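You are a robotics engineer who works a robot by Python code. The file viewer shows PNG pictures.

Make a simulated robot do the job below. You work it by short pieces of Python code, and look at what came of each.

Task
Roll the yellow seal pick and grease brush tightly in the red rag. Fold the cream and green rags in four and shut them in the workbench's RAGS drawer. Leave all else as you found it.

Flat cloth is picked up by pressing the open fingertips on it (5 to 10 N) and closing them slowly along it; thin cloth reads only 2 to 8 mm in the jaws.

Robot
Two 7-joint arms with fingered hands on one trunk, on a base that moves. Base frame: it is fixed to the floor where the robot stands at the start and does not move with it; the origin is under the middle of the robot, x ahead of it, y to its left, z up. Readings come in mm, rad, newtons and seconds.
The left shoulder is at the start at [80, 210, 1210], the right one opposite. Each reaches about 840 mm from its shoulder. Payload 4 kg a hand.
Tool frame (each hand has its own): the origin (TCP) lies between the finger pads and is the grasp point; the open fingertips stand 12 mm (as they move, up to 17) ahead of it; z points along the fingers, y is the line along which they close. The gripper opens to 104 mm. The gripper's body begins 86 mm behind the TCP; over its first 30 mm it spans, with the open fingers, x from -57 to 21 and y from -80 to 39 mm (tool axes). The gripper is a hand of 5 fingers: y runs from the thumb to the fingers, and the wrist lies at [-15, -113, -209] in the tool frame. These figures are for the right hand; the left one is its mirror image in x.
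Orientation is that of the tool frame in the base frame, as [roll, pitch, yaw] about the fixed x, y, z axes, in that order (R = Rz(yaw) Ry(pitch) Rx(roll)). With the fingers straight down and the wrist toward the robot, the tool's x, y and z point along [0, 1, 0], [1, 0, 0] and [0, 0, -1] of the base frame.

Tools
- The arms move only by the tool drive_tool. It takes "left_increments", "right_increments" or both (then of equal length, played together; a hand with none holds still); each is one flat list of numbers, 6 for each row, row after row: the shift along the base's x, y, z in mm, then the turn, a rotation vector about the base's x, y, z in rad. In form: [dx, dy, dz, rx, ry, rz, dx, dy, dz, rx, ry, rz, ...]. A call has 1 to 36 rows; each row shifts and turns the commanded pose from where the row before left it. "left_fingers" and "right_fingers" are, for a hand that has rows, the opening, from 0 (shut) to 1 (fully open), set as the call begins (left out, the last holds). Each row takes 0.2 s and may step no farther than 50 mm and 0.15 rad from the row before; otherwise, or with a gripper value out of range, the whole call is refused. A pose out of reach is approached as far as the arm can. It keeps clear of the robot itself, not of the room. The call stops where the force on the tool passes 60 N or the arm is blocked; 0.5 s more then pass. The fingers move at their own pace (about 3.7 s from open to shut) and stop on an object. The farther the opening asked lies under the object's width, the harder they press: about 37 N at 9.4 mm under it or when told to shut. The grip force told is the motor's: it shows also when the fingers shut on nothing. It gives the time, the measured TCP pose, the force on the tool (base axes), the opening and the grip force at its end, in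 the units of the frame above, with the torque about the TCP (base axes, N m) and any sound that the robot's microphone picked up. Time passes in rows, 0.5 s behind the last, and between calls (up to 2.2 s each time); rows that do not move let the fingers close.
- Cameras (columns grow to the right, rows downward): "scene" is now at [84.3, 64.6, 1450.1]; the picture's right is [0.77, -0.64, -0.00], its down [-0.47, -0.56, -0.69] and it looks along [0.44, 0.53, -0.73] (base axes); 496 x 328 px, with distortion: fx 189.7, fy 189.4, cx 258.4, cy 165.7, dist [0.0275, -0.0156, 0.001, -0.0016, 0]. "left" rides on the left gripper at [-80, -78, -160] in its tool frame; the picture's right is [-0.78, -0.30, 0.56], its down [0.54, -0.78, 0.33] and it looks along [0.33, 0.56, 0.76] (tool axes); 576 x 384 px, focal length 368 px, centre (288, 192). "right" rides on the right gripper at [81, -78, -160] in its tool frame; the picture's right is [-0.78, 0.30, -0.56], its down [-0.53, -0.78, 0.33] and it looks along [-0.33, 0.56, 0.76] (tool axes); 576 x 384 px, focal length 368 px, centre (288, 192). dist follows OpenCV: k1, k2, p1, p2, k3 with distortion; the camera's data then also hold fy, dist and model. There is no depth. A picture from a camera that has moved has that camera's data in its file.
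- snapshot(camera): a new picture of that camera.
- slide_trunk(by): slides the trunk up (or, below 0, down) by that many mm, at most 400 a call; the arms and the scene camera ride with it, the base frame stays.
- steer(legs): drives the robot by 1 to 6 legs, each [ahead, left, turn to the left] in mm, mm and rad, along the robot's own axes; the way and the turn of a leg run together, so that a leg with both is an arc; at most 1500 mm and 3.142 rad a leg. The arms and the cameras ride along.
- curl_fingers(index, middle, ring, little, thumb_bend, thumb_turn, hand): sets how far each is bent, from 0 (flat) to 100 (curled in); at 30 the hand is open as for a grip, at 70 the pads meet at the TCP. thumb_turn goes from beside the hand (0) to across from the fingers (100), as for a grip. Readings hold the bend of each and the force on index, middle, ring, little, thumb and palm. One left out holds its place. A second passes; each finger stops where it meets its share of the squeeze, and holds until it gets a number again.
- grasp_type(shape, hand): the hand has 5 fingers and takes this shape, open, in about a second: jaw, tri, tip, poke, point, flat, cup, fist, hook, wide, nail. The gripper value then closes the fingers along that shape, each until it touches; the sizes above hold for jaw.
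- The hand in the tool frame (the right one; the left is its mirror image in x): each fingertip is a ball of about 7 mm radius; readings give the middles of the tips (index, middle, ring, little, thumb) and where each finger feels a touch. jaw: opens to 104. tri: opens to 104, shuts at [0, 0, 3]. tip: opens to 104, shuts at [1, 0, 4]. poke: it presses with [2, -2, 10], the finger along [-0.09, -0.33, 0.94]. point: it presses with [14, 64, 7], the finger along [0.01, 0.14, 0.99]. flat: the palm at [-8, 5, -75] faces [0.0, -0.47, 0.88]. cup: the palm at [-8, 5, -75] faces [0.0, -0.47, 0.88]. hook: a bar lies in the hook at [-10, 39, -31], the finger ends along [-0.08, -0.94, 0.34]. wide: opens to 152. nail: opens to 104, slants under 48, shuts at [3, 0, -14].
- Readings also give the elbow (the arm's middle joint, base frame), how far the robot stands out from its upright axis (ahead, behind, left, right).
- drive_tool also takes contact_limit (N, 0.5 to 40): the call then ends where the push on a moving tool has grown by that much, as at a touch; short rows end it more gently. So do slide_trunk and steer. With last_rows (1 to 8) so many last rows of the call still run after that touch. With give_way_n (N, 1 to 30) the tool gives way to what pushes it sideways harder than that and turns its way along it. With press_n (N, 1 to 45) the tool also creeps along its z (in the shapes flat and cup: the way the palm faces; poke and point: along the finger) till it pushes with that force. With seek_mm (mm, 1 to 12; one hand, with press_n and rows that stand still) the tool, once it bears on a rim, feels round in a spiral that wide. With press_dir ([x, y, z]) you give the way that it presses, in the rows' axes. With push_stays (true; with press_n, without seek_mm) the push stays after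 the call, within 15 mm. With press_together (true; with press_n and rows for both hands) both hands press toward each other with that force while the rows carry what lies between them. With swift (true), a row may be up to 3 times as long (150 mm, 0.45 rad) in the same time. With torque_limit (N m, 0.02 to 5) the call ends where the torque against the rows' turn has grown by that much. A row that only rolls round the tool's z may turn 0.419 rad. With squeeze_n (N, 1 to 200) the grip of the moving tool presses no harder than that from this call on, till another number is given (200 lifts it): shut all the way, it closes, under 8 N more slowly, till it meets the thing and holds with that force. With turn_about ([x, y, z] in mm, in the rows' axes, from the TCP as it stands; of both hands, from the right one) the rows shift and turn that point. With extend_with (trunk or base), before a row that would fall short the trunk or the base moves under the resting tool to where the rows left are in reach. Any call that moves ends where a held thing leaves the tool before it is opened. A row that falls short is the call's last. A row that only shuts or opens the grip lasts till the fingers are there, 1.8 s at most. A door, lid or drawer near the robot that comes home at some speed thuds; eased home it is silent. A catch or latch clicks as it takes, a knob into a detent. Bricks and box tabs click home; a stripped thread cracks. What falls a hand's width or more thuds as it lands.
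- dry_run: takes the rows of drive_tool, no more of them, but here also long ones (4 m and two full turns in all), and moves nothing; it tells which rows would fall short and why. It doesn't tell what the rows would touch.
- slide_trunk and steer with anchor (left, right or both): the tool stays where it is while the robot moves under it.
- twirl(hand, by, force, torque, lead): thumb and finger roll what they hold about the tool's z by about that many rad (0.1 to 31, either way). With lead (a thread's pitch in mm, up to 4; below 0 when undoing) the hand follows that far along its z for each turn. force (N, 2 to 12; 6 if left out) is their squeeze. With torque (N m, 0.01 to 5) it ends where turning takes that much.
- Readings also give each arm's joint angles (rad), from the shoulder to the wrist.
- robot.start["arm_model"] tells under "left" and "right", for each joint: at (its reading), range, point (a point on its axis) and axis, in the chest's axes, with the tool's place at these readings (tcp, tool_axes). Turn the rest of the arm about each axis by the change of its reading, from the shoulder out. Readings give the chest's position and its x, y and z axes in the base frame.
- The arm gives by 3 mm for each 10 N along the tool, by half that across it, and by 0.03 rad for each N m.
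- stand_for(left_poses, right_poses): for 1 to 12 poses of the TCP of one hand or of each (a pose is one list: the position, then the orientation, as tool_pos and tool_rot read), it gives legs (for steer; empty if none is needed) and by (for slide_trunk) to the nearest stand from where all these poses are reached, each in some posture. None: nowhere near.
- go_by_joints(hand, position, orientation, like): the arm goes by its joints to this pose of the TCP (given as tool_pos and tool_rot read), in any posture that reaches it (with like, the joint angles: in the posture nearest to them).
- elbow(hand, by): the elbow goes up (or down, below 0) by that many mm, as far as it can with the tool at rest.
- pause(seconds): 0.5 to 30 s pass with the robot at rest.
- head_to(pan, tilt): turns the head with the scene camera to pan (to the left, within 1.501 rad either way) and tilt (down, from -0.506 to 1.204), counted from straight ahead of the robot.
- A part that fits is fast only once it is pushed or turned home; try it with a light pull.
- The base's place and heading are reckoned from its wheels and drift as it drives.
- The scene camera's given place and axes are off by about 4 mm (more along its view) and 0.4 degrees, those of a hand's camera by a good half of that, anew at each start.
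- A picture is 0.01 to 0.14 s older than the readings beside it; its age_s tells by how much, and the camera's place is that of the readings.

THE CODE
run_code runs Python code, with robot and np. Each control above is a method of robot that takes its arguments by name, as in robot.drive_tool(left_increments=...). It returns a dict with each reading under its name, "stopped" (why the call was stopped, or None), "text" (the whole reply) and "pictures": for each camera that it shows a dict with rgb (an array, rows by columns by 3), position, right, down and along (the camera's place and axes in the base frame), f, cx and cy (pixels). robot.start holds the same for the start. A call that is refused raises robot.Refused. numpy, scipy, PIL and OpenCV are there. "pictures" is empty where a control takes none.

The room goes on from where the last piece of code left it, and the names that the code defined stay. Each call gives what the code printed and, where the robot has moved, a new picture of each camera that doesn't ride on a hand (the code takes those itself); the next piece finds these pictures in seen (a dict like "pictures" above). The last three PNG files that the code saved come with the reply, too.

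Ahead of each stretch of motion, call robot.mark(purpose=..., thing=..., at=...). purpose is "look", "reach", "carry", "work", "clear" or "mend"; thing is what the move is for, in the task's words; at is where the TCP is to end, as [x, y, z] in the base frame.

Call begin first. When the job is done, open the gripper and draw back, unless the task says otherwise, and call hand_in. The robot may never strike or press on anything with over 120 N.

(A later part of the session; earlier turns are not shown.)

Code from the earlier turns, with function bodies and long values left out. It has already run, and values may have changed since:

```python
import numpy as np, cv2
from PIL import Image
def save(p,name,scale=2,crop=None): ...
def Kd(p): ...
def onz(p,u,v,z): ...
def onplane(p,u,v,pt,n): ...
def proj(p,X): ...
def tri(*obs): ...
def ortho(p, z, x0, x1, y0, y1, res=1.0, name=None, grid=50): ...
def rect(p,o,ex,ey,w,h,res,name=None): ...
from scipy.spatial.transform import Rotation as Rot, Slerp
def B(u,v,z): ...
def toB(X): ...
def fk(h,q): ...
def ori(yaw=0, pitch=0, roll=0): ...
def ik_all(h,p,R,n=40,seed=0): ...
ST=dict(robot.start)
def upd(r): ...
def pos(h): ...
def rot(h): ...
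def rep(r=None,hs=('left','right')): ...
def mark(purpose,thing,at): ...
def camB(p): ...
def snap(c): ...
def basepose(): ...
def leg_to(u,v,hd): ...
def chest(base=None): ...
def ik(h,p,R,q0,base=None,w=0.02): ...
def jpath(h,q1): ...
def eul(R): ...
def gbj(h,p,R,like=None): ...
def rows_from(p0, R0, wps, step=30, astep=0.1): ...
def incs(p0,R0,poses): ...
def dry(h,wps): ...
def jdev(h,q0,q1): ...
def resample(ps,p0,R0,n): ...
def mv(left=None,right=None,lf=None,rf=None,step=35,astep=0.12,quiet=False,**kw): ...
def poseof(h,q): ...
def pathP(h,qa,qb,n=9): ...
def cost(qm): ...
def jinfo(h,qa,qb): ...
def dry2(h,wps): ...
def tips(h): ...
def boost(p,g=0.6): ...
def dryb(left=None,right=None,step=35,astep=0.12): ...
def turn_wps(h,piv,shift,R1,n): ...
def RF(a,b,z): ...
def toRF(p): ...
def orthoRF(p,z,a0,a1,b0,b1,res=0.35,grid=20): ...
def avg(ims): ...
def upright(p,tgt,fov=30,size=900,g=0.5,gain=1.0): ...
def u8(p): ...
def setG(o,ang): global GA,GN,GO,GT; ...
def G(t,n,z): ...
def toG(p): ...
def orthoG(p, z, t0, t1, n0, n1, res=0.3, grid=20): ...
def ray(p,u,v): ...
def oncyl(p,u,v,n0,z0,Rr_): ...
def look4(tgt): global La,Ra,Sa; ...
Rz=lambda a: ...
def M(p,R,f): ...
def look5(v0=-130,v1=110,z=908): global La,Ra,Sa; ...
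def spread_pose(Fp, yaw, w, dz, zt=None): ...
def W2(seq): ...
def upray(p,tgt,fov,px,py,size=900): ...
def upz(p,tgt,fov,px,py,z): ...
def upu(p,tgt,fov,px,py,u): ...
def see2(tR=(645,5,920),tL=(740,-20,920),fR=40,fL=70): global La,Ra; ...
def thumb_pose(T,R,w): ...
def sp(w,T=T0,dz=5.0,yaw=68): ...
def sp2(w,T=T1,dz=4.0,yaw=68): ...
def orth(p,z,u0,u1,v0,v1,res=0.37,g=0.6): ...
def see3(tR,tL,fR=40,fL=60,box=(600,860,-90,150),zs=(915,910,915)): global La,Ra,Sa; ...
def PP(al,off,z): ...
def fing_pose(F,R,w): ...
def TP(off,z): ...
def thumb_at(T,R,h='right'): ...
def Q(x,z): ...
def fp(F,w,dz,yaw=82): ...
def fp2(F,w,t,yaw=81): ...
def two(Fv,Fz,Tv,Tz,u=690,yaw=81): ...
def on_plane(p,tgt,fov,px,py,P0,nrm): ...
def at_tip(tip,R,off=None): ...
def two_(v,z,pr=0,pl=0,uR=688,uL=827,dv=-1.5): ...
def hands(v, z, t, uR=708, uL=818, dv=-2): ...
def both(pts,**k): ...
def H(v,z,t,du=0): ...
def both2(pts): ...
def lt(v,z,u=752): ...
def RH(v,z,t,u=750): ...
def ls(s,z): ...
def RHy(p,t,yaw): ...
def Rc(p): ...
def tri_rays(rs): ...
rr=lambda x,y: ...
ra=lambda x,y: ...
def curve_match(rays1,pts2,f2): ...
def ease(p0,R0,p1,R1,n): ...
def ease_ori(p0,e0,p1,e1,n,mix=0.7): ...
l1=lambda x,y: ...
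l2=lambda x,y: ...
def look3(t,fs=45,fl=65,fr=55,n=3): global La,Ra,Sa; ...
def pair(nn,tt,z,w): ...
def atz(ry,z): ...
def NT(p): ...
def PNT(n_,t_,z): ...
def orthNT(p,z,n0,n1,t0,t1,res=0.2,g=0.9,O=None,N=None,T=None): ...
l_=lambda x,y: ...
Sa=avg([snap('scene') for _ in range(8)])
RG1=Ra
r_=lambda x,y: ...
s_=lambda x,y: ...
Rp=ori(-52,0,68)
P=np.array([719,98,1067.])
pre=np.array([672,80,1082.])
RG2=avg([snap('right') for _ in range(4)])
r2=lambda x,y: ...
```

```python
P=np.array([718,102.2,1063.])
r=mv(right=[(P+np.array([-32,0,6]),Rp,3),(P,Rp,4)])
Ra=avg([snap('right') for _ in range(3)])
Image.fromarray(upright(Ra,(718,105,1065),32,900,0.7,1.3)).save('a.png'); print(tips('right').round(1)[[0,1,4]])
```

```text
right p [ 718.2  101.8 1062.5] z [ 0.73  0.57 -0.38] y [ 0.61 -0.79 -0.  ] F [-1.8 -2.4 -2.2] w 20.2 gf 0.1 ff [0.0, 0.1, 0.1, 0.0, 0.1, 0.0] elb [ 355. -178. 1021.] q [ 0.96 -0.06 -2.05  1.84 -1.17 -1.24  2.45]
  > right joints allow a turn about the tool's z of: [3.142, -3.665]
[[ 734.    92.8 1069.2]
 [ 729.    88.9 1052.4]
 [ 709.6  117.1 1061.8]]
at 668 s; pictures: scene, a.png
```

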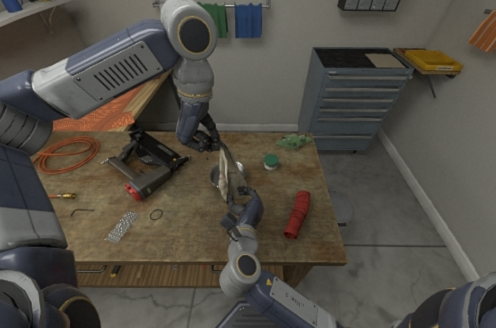

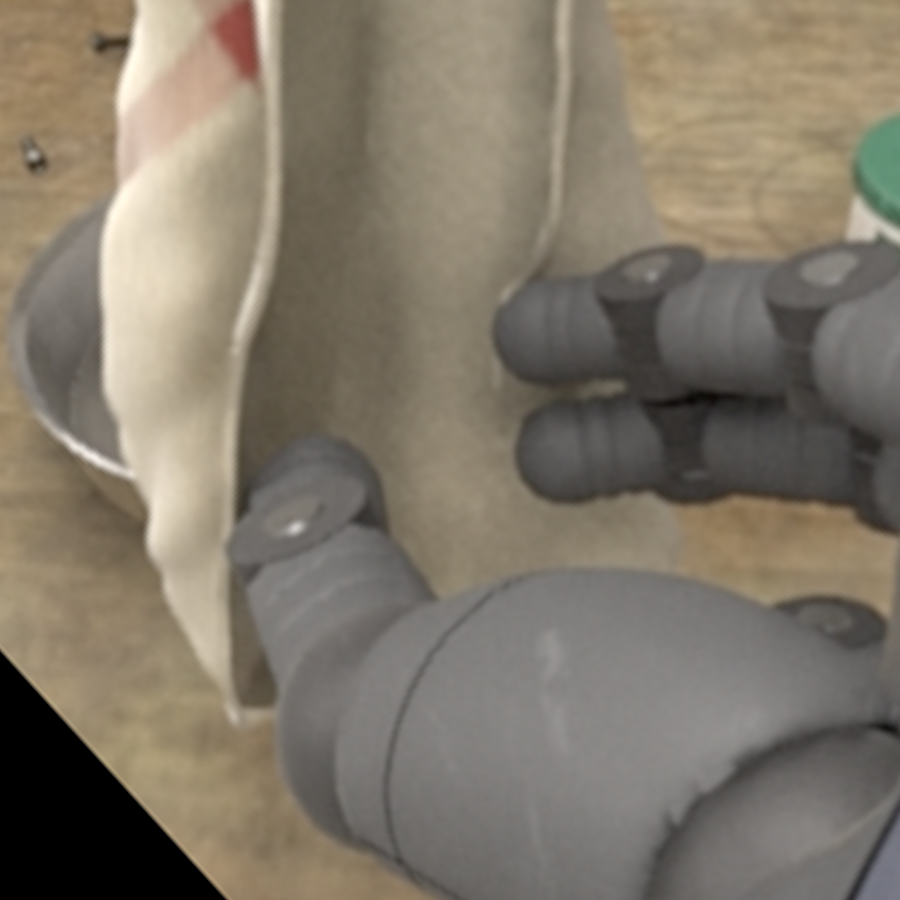

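```python
mark('mend','cream rag',(720,98,1060))
r=mv(right=[(np.array([684,94,1061.]),Rp,3),(None,None,3)],rf=0.3)
Ra=avg([snap('right') for _ in range(2)]); Sa=avg([snap('scene') for _ in range(6)])
Image.fromarray(upright(Ra,(715,105,1062),32,900,0.7,1.3)).save('a.png'); print(tips('right').round(1)[[0,1,4]])
Image.fromarray(upright(Sa,(715,105,1062),18,900,0.9,1.5)).save('b.png')
```

```text
right p [ 684.    93.7 1061.1] z [ 0.73  0.57 -0.38] y [ 0.61 -0.79 -0.  ] F [ 0.  -1.2 -1.2] w 29.8 gf 0.0 ff [0.0, 0.1, 0.1, 0.0, 0.0, 0.0] elb [ 386. -214. 1023.] q [ 0.84  0.09 -2.13  1.9  -1.14 -1.44  2.56]
  > right joints allow a turn about the tool's z of: [3.142, -3.491]
[[ 703.4   79.4 1067.6]
 [ 698.6   75.7 1051.3]
 [ 672.1  113.6 1059.9]]
at 670 s; pictures: scene, a.png, b.png
```

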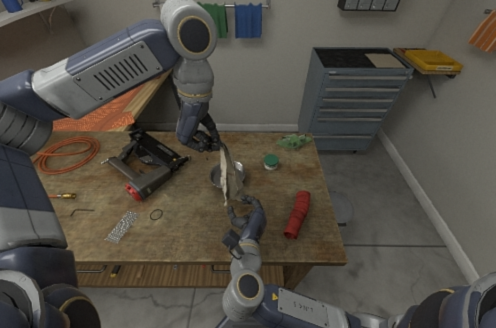

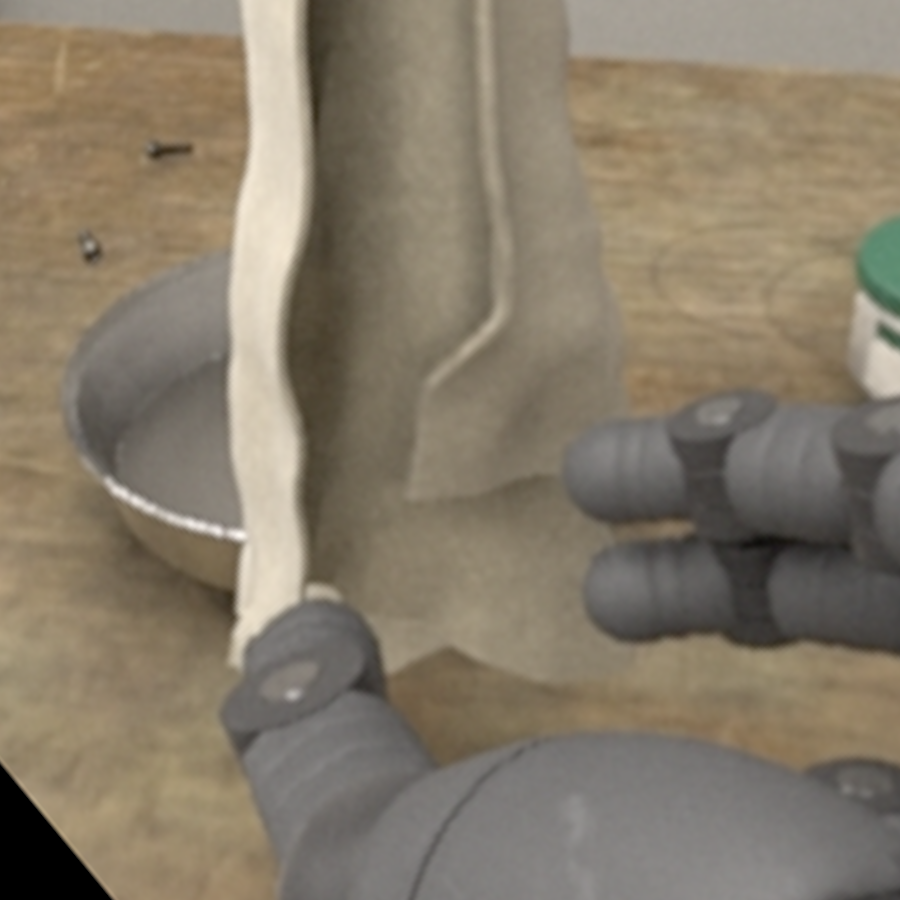

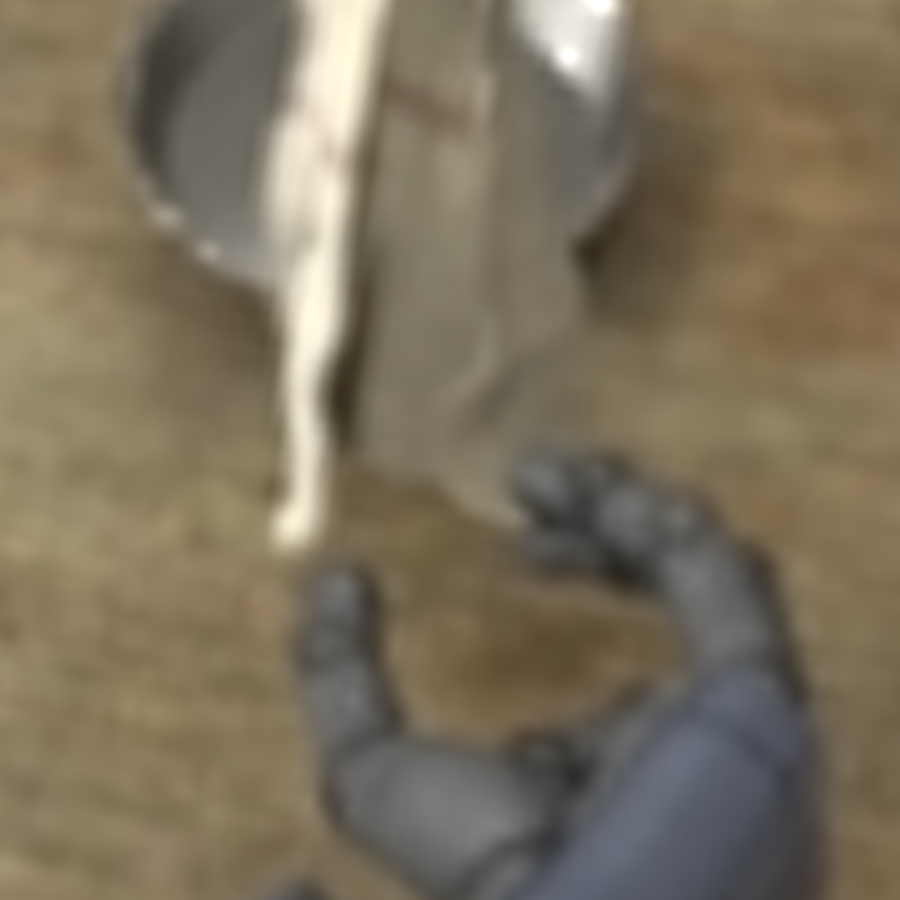

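```python
Ra=avg([snap('right') for _ in range(2)])
def upx(p,tgt,fov,X,size=900):
    o=np.array(p['position']); d=np.array(tgt,float)-o; d/=np.linalg.norm(d); r_=np.cross(d,[0,0,1.]); r_/=np.linalg.norm(r_); dn=np.cross(d,r_)
    w=np.array(X,float)-o; t=np.tan(np.radians(fov/2)); return ((w@r_/(w@d)/t+1)*(size-1)/2),((w@dn/(w@d)/t+1)*(size-1)/2)
im=upright(Ra,(715,105,1062),32,900,0.7,1.3).copy()
for X in ((706.9,108.6,1056.4),(710.1,103.1,1072.2),(711.6,95.1,1081.2),(701,136.3,1028.5),(726.7,108.5,1042.5)):
    x,y=upx(Ra,(715,105,1062),32,X); cv2.circle(im,(int(x),int(y)),5,(255,0,0),-1)
Image.fromarray(im).save('a.png')
for psi in (15,25):
    R_=ori(psi-90,0,66); print(psi); dryb(right=[((684,100,1064),R_,4),((720,102,1060),R_,4)])
```

```text
15
8 ['every row is in reach']
25
8 ['every row is in reach']
at 673 s; pictures: scene, a.png
```

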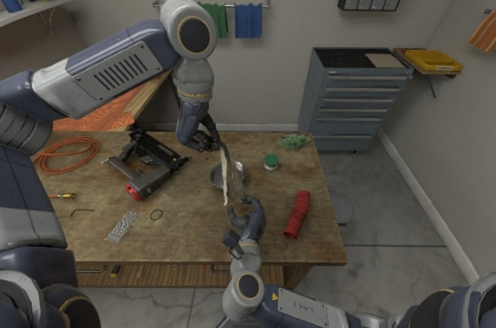

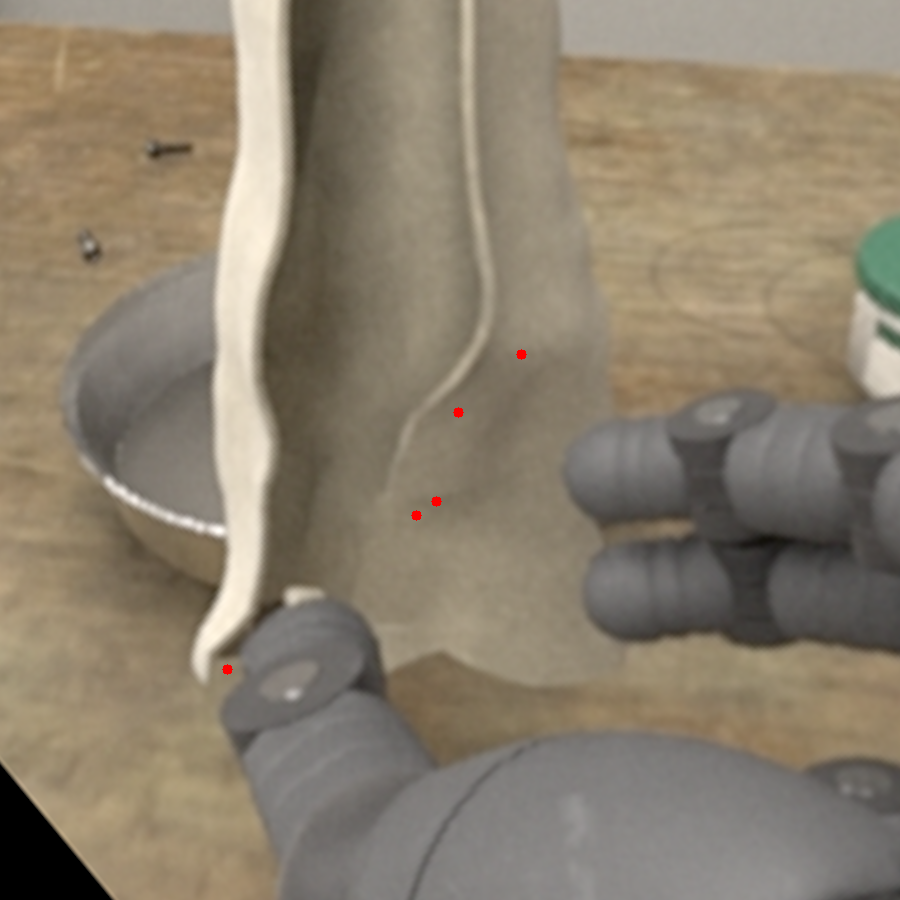

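```python
Rp=ori(-75,0,68); P=np.array([721,103.5,1062.])
mark('reach','cream rag',tuple(P))
r=mv(right=[(P+np.array([-34,1,6]),Rp,4),(P+np.array([-17,0.5,3]),Rp,2)],rf=0.24)
Ra=avg([snap('right') for _ in range(2)])
Image.fromarray(upright(Ra,(715,105,1062),32,900,0.7,1.3)).save('a.png'); print(tips('right').round(1)[[0,1,4]],Ra['position'])
```

```text
right p [ 704.4  104.  1064.8] z [ 0.9   0.24 -0.37] y [ 0.26 -0.96  0.01] F [-2.6 -1.8 -1.7] w 24.6 gf 0.0 ff [0.0, 0.0, 0.1, 0.1, 0.0, 0.0] elb [ 307.  -72. 1047.] q [ 1.13 -0.46 -2.13  1.55 -1.63 -1.45  2.63]
  > right joints allow a turn about the tool's z of: [0.698, -4.014]
[[ 716.3   86.3 1071.5]
 [ 710.1   84.6 1054.8]
 [ 702.6  125.1 1063.9]] [ 569.605  149.069 1198.8  ]
at 675 s; pictures: scene, a.png
```

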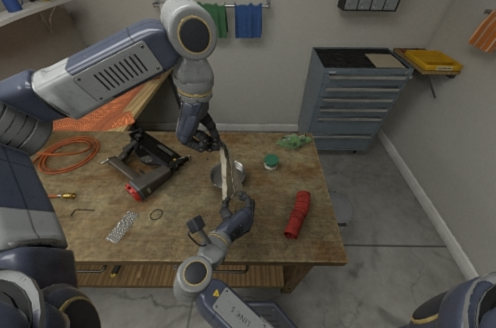

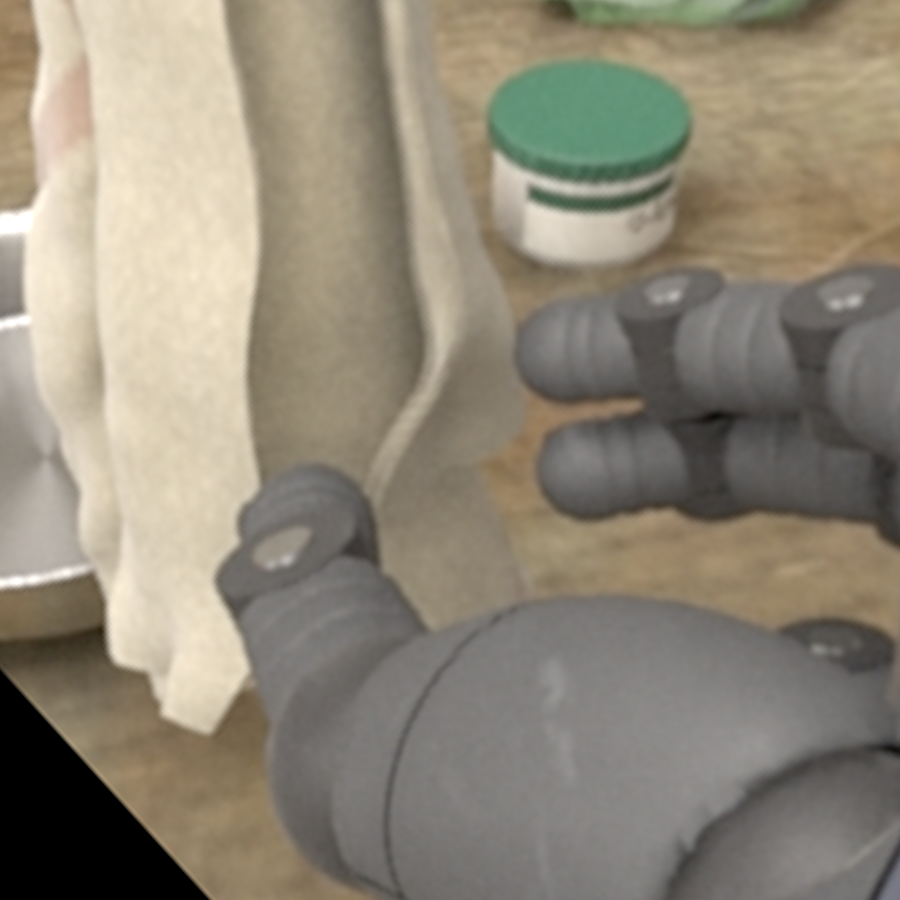

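```python
r=mv(right=[(np.array([725,100.5,1062.]),Rp,4)])
Ra=avg([snap('right') for _ in range(2)]); Sa=avg([snap('scene') for _ in range(6)])
Image.fromarray(upright(Ra,(722,105,1062),32,900,0.7,1.3)).save('a.png'); print(tips('right').round(1)[[0,1,4]])
Image.fromarray(upright(Sa,(715,105,1062),18,900,0.9,1.5)).save('b.png')
```

```text
right p [ 724.5  100.4 1061.4] z [ 0.9   0.24 -0.37] y [ 0.26 -0.97  0.  ] F [-1.5 -0.5 -0.9] w 24.6 gf 0.0 ff [0.0, 0.0, 0.1, 0.1, 0.1, 0.0] elb [ 312.  -63. 1049.] q [ 1.2  -0.47 -2.12  1.53 -1.63 -1.39  2.64]
  > right joints allow a turn about the tool's z of: [2.269, -3.84]
[[ 736.2   82.5 1068. ]
 [ 730.    81.  1051.2]
 [ 722.8  121.5 1060.6]]
at 677 s; pictures: scene, a.png, b.png
```

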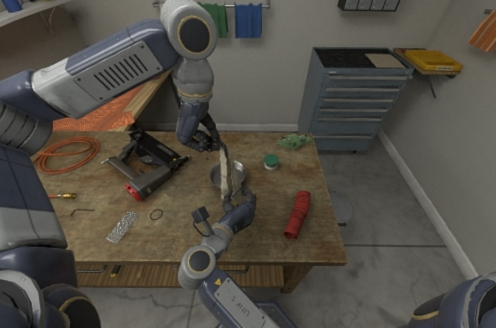

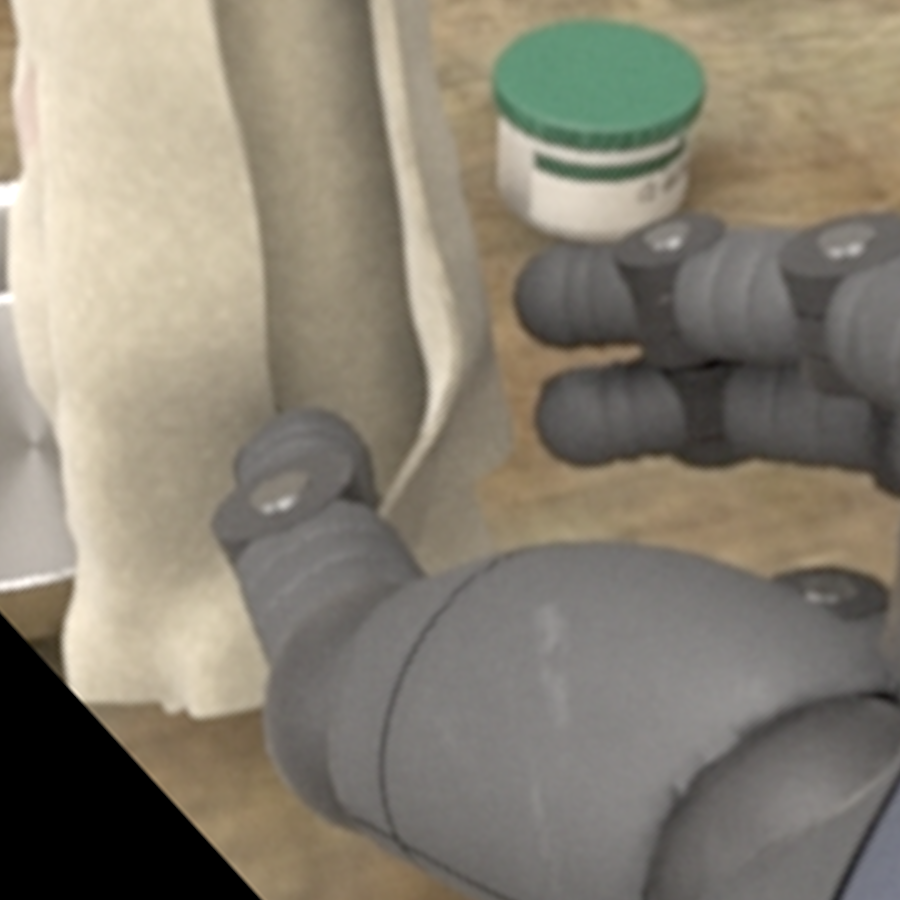

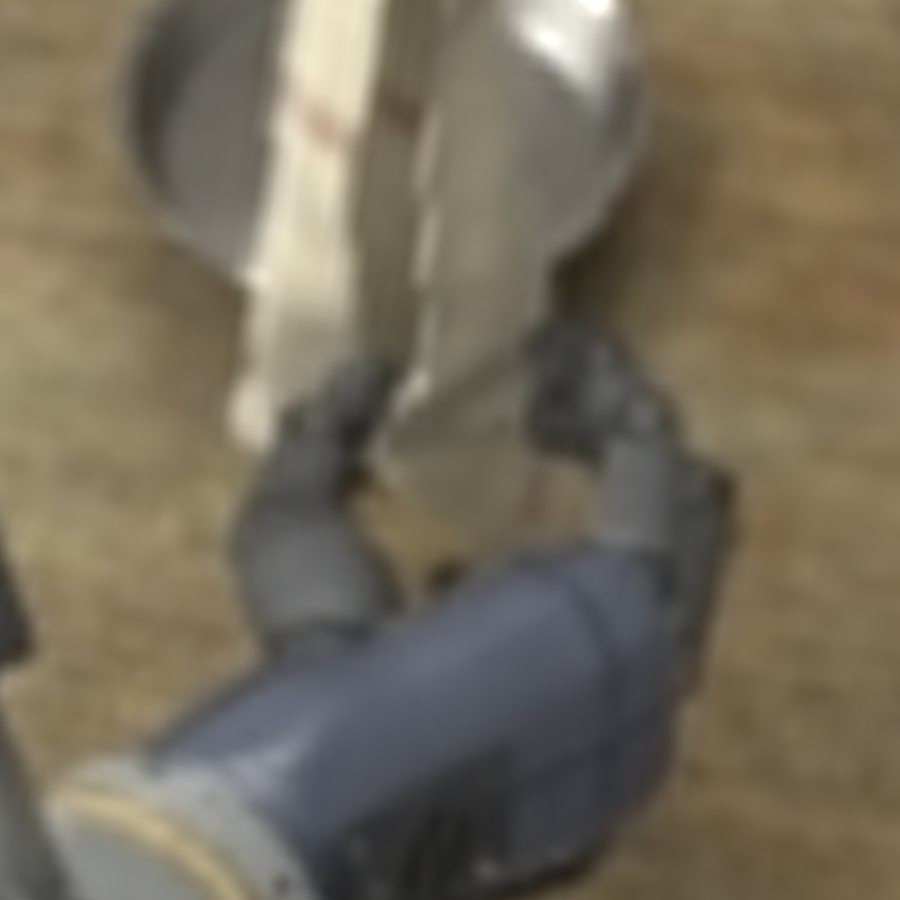

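```python
r=mv(right=[(None,None,6)],rf=0,squeeze_n=15)
Ra=avg([snap('right') for _ in range(2)]); Sa=avg([snap('scene') for _ in range(6)])
Image.fromarray(upright(Ra,(722,105,1062),32,900,0.7,1.3)).save('a.png'); print(tips('right').round(1)[[0,1,4]])
Image.fromarray(upright(Sa,(715,105,1062),18,900,0.9,1.5)).save('b.png')
```

```text
right p [ 724.5  100.6 1062.1] z [ 0.9   0.24 -0.37] y [ 0.26 -0.97  0.  ] F [-1.5 -0.6 -0.1] w 0.0 gf 15.1 ff [0.1, 0.1, 0.0, 0.0, 0.0, 0.0] elb [ 312.  -63. 1049.] q [ 1.2  -0.48 -2.12  1.53 -1.63 -1.39  2.63]
  > right joints allow a turn about the tool's z of: [2.269, -3.84]
[[ 729.4  102.  1067.4]
 [ 727.    98.2 1050.5]
 [ 725.6  108.4 1058.9]]
at 682 s; pictures: scene, a.png, b.png
```

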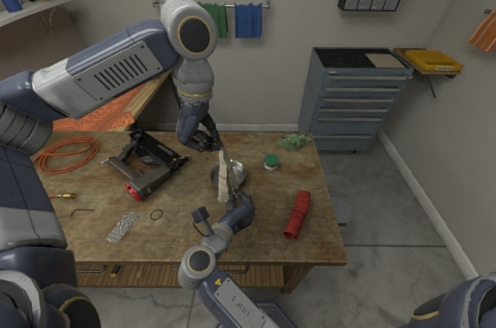

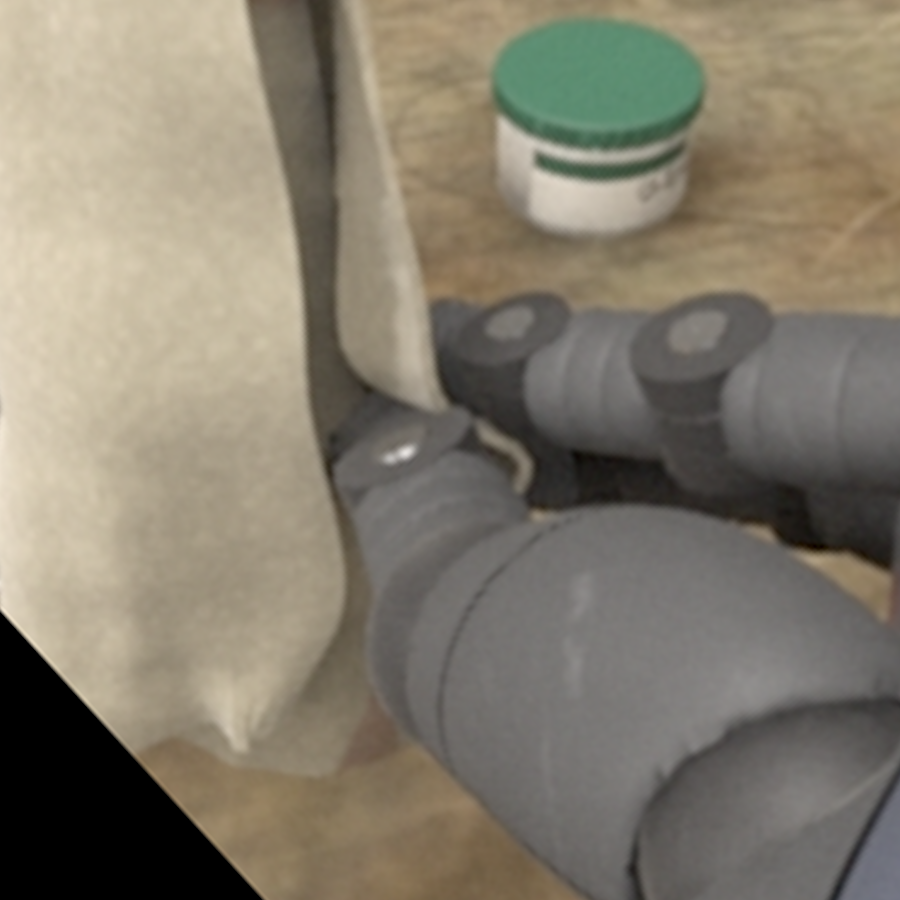

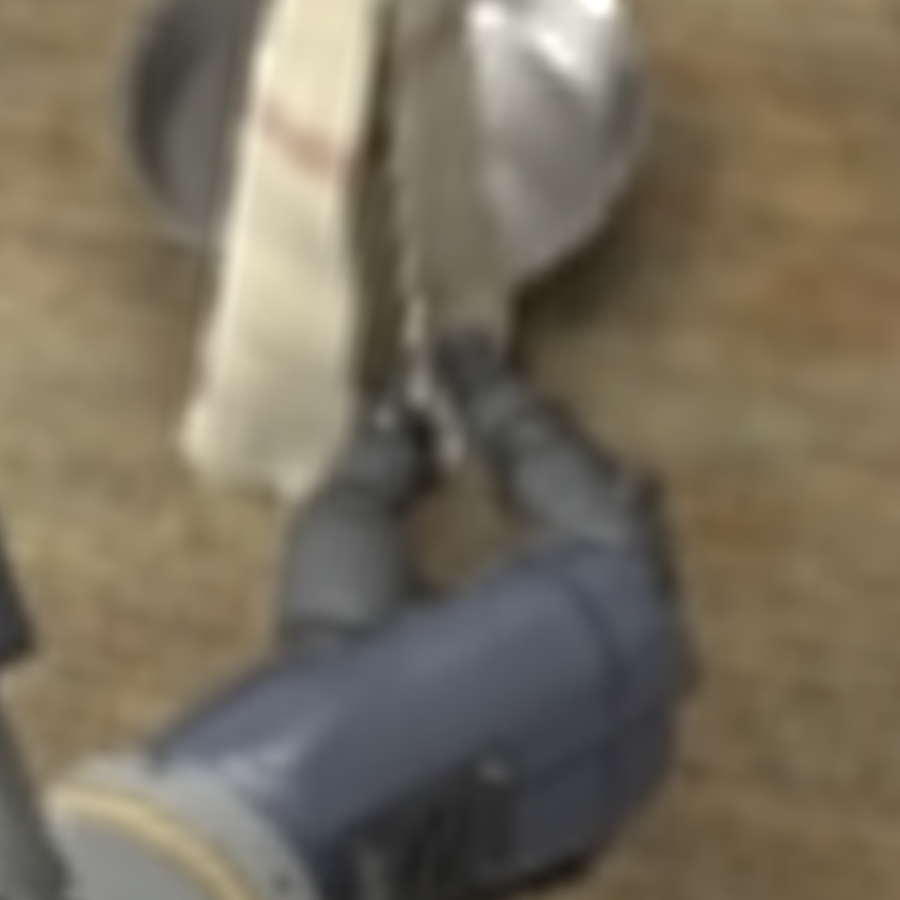

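```python
pl0=pos('left'); pr0=pos('right'); d0=pr0-pl0; L0=np.linalg.norm(d0); print(L0)
pl1=np.array([650,338,1165.]); d1=np.array([0,-192.,0]); n=24
ax=np.cross(d0,d1); ang=np.arccos(d0@d1/L0/192); ax/=np.linalg.norm(ax)
wl=[];wr=[]
for k in range(1,n+1):
    x=k/n; s=0.4*x+0.6*x*x*(3-2*x)
    sp_=s**1.6; p=pl0+(pl1-pl0)*np.array([sp_,s,sp_]); d=Rot.from_rotvec(ax*ang*s).apply(d0/L0)*(L0+(192-L0)*s-5*np.sin(np.pi*s))
    yaw=102-122*s; pit=np.interp(yaw,[-20,10,50,110],[8,-8,-24,-30])
    wl.append((p,ori(yaw,pit),1)); wr.append((p+d,ori(-75+95*min(1,1.25*s),8*s,68*(1-s)),1))
dryb(left=wl,right=wr)
print([round(float(np.linalg.norm((a[0]+a[1]@np.array([81,-78,-160]))-(b[0]+b[1]@np.array([-80,-78,-160]))))) for a,b in zip(wr,wl)])
```

```text
185.8716492636789
24 ['every row is in reach']
[319, 315, 311, 304, 296, 287, 276, 263, 249, 234, 218, 198, 178, 159, 142, 129, 120, 113, 105, 101, 101, 103, 106, 109]
at 682 s; pictures: scene
```

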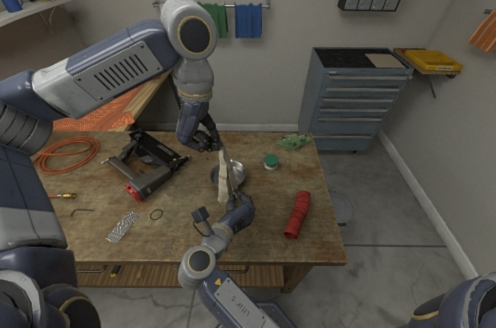

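```python
mark('work','cream rag',(650,146,1165))
r=mv(left=wl,right=wr)
look3((650,242,1060),fs=45,fl=75,fr=75,n=1)
```

```text
left p [ 650.   336.9 1165.5] z [ 0.13 -0.05 -0.99] y [ 0.93 -0.34  0.13] F [-0.4  3.1 -0.1] w 0.0 gf 14.7 ff [0.1, 0.0, 0.0, 0.0, 0.1, 0.0] elb [ 313.  495. 1166.] q [ 1.74  1.06 -1.07  2.27  1.44 -1.48  0.  ]
right p [ 650.5  145.2 1164.7] z [ 0.13  0.05 -0.99] y [0.93 0.33 0.14] F [1.6 0.5 2.2] w 0.0 gf 15.1 ff [0.1, 0.0, 0.1, 0.0, 0.0, 0.0] elb [ 330.   51. 1128.] q [ 1.44 -0.92 -2.33  1.97 -0.96 -1.62 -0.07]
  > left joints allow a turn about the tool's z of: [2.618, -1.571]
  > right joints allow a turn about the tool's z of: [1.396, -1.047]
at 688 s; pictures: scene, a.png, b.png, c.png
```

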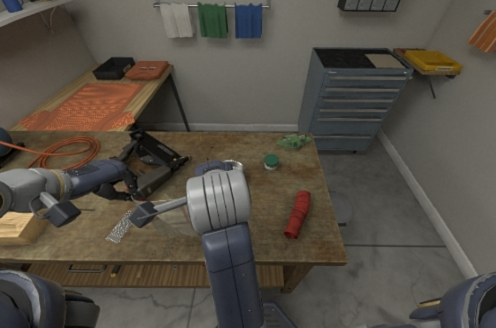

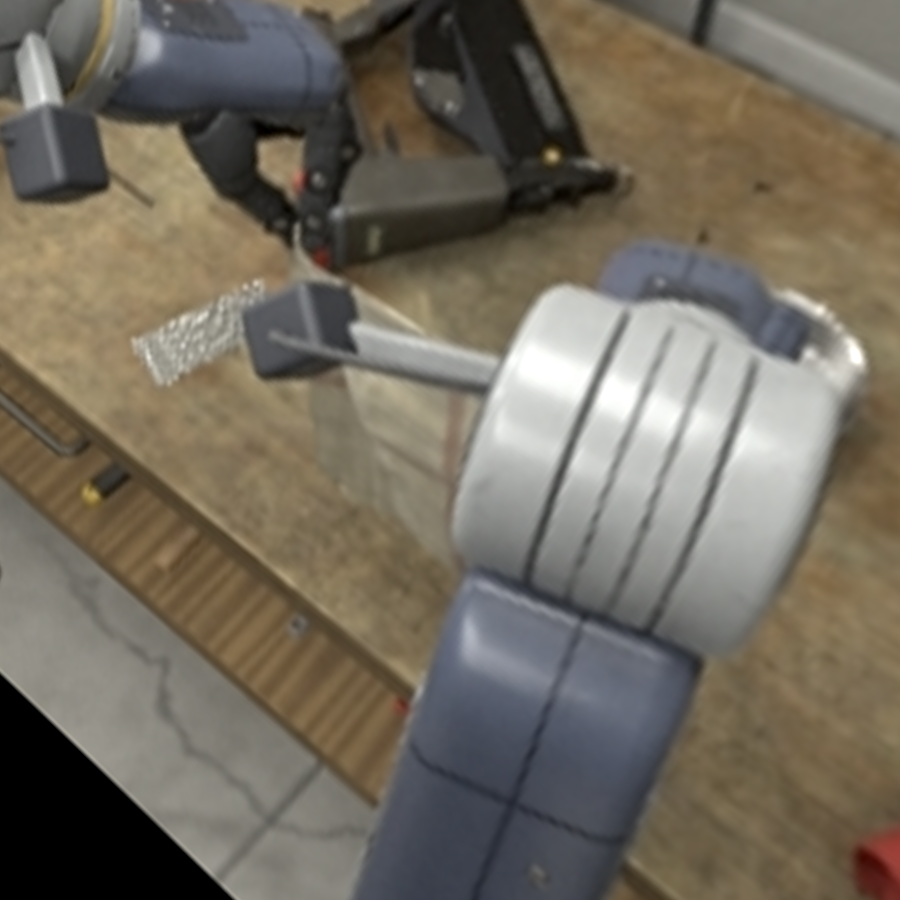

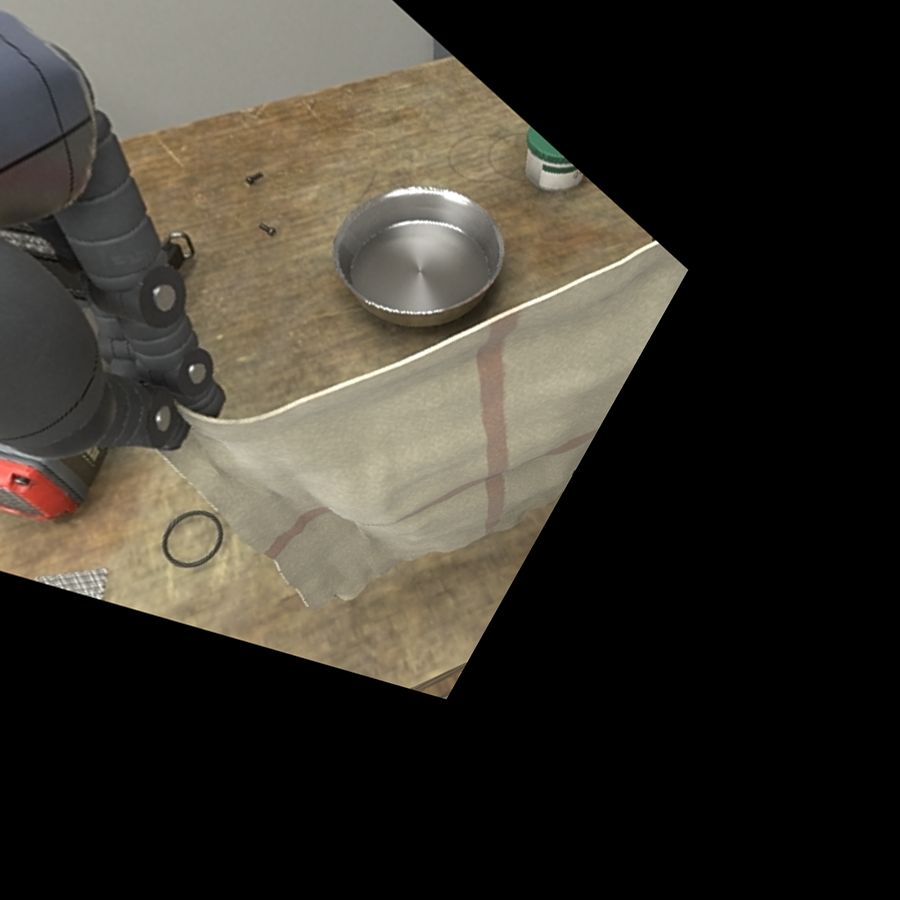

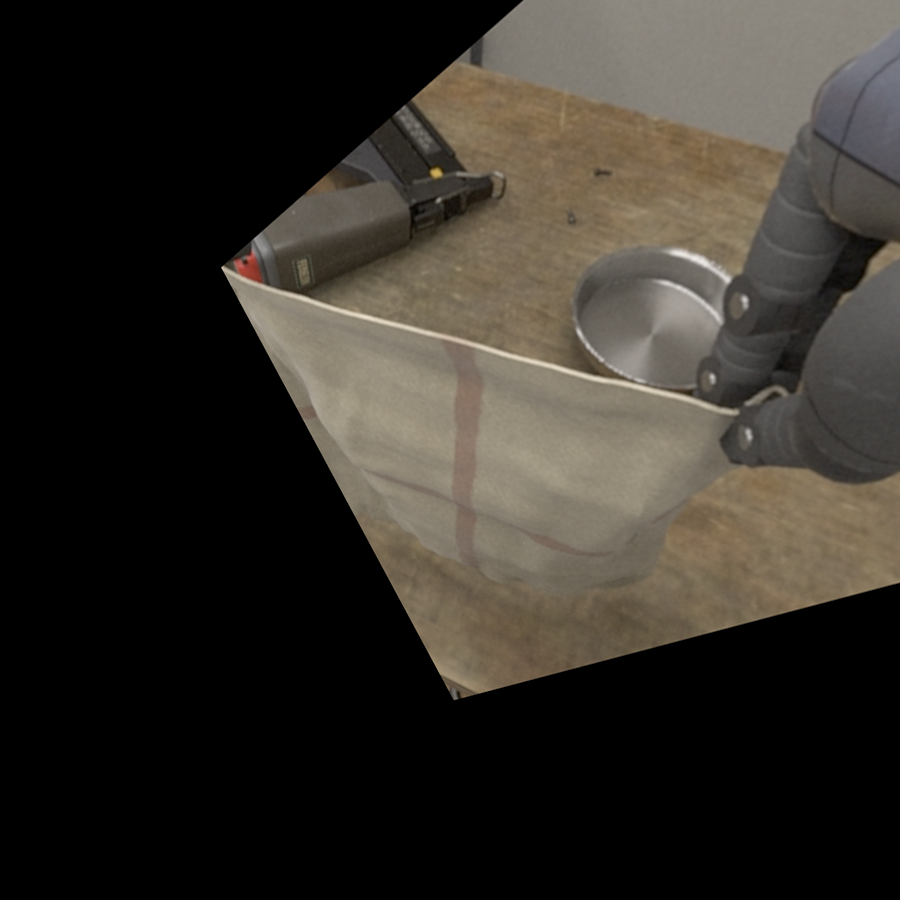

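```python
Ra=avg([snap('right') for _ in range(2)]); La=avg([snap('left') for _ in range(2)]); Sa=avg([snap('scene') for _ in range(4)])
Image.fromarray(upright(Ra,(655,180,1030),42,1000,0.8,1.4)).save('a.png')
Image.fromarray(upright(La,(655,260,1030),55,1000,0.9,1.1)).save('b.png')
print(Ra['position'],La['position'])
```

```text
[ 530.379  186.856 1312.8  ] [ 529.698  295.486 1314.2  ]
at 688 s; pictures: a.png, b.png
```

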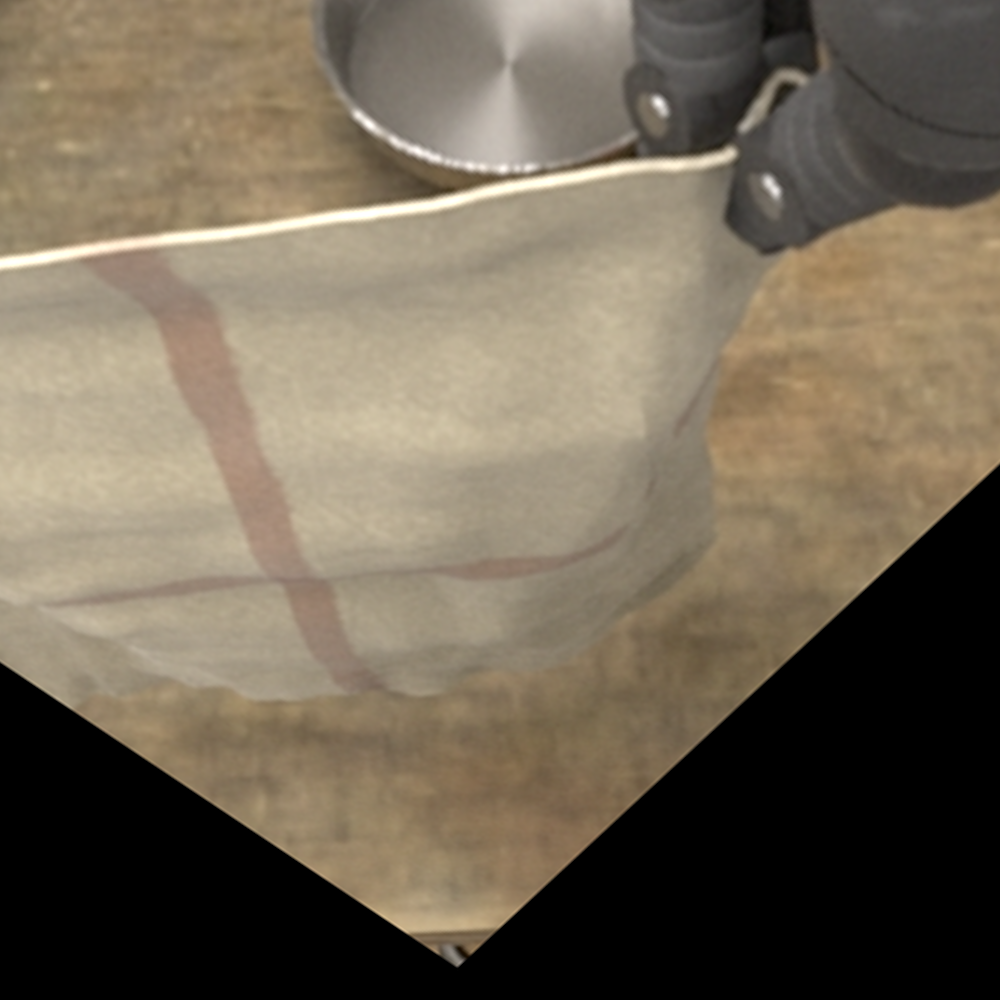

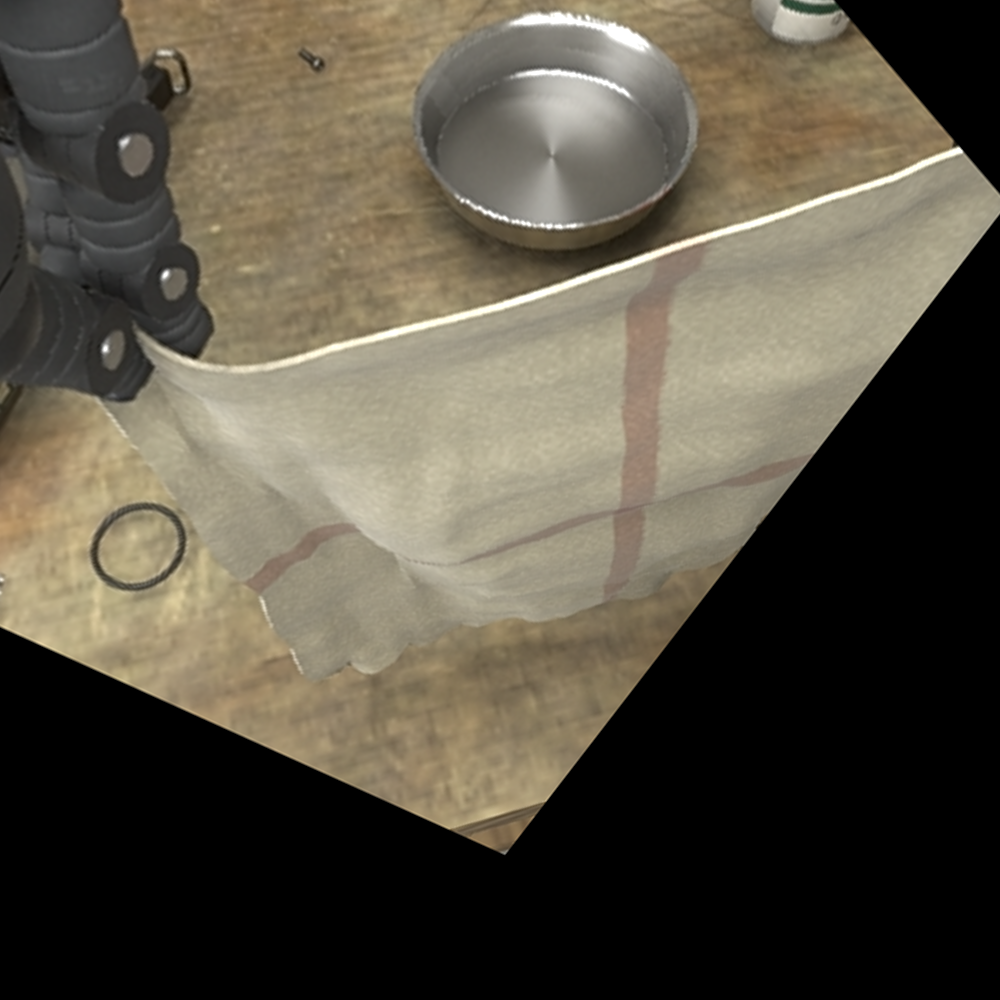

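```python
N_=np.array([1.,0,0]); T_=np.array([0,1.,0])
seq=[(622,128,1148,4),(634,132,1124,2),(670,142,1090,3),(715,145,1050,3),(748,145,1016,3)]
wr=[((a,b,z),ori(8,8),n) for a,b,z,n in seq]; wl=[((a,b+198,z),ori(-25,8),n) for a,b,z,n in seq]
dryb(left=wl,right=wr)
q=np.array(ST['right_joint angles'])
for w_ in wr+[((640,140,925),ori(10,14))]:
    q,i=ik('right',w_[0],w_[1],q); print(q.round(2),i)
print(chest())
```

```text
15 ['every row is in reach']
[ 1.24 -0.89 -2.24  2.   -1.19 -1.58  0.17] {'err': 0.0, 'rerr': 0.0, 'marg': 0.26, 'elb': array([ 285.,   32., 1122.]), 'wr': array([ 484.,   93., 1339.])}
[ 1.22 -0.86 -2.15  1.97 -1.14 -1.49  0.2 ] {'err': 0.0, 'rerr': 0.0, 'marg': 0.3, 'elb': array([ 283.,   25., 1116.]), 'wr': array([ 496.,   97., 1315.])}
[ 1.3  -0.82 -2.08  1.86 -1.05 -1.37  0.22] {'err': 0.0, 'rerr': 0.0, 'marg': 0.33, 'elb': array([ 299.,   25., 1110.]), 'wr': array([ 532.,  107., 1281.])}
[ 1.41 -0.8  -2.01  1.73 -0.96 -1.23  0.22] {'err': 0.0, 'rerr': 0.0, 'marg': 0.36, 'elb': array([ 322.,   28., 1105.]), 'wr': array([ 577.,  110., 1241.])}
[ 1.5  -0.79 -1.97  1.61 -0.91 -1.1   0.21] {'err': 0.0, 'rerr': 0.0, 'marg': 0.37, 'elb': array([ 339.,   30., 1104.]), 'wr': array([ 610.,  110., 1207.])}
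[ 0.76 -0.56 -1.47  1.69 -1.06 -0.86  0.67] {'err': 0.0, 'rerr': 0.0, 'marg': 0.59, 'elb': array([ 243.,  -79., 1068.]), 'wr': array([ 484.,   97., 1101.])}
(array([ 295.208,   36.941, 1320.9  ]), array([[ 1.   , -0.001,  0.001],
       [ 0.001,  1.   ,  0.002],
       [-0.001, -0.002,  1.   ]]))
at 688 s; pictures: scene
```

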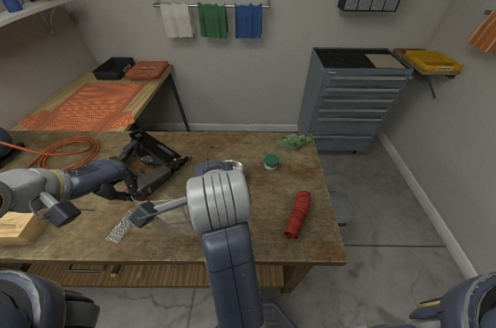

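```python
mark('work','cream rag',(748,145,1016))
r=mv(left=wl,right=wr)
look3((700,240,930),fs=40,fl=80,fr=80)
```

```text
left p [ 748.5  342.2 1016.1] z [ 0.12 -0.06 -0.99] y [ 0.9  -0.42  0.14] F [-0.1 -2.2 -0.6] w 0.0 gf 15.2 ff [0.1, 0.0, 0.0, 0.1, 0.1, 0.0] elb [ 369.  385. 1054.] q [ 1.48  0.51 -1.12  1.87  0.94 -1.38 -0.53]
right p [ 748.2  144.7 1016.5] z [ 0.14  0.02 -0.99] y [0.98 0.14 0.14] F [ 0.2 -0.3  1. ] w 0.0 gf 14.8 ff [0.0, 0.1, 0.1, 0.0, 0.1, 0.0] elb [ 345.   18. 1092.] q [ 1.52 -0.74 -2.03  1.62 -0.87 -1.15  0.23]
  > left joints allow a turn about the tool's z of: [2.967, -1.745]
  > right joints allow a turn about the tool's z of: [1.571, -1.222]
at 692 s; pictures: scene, a.png, b.png, c.png
```

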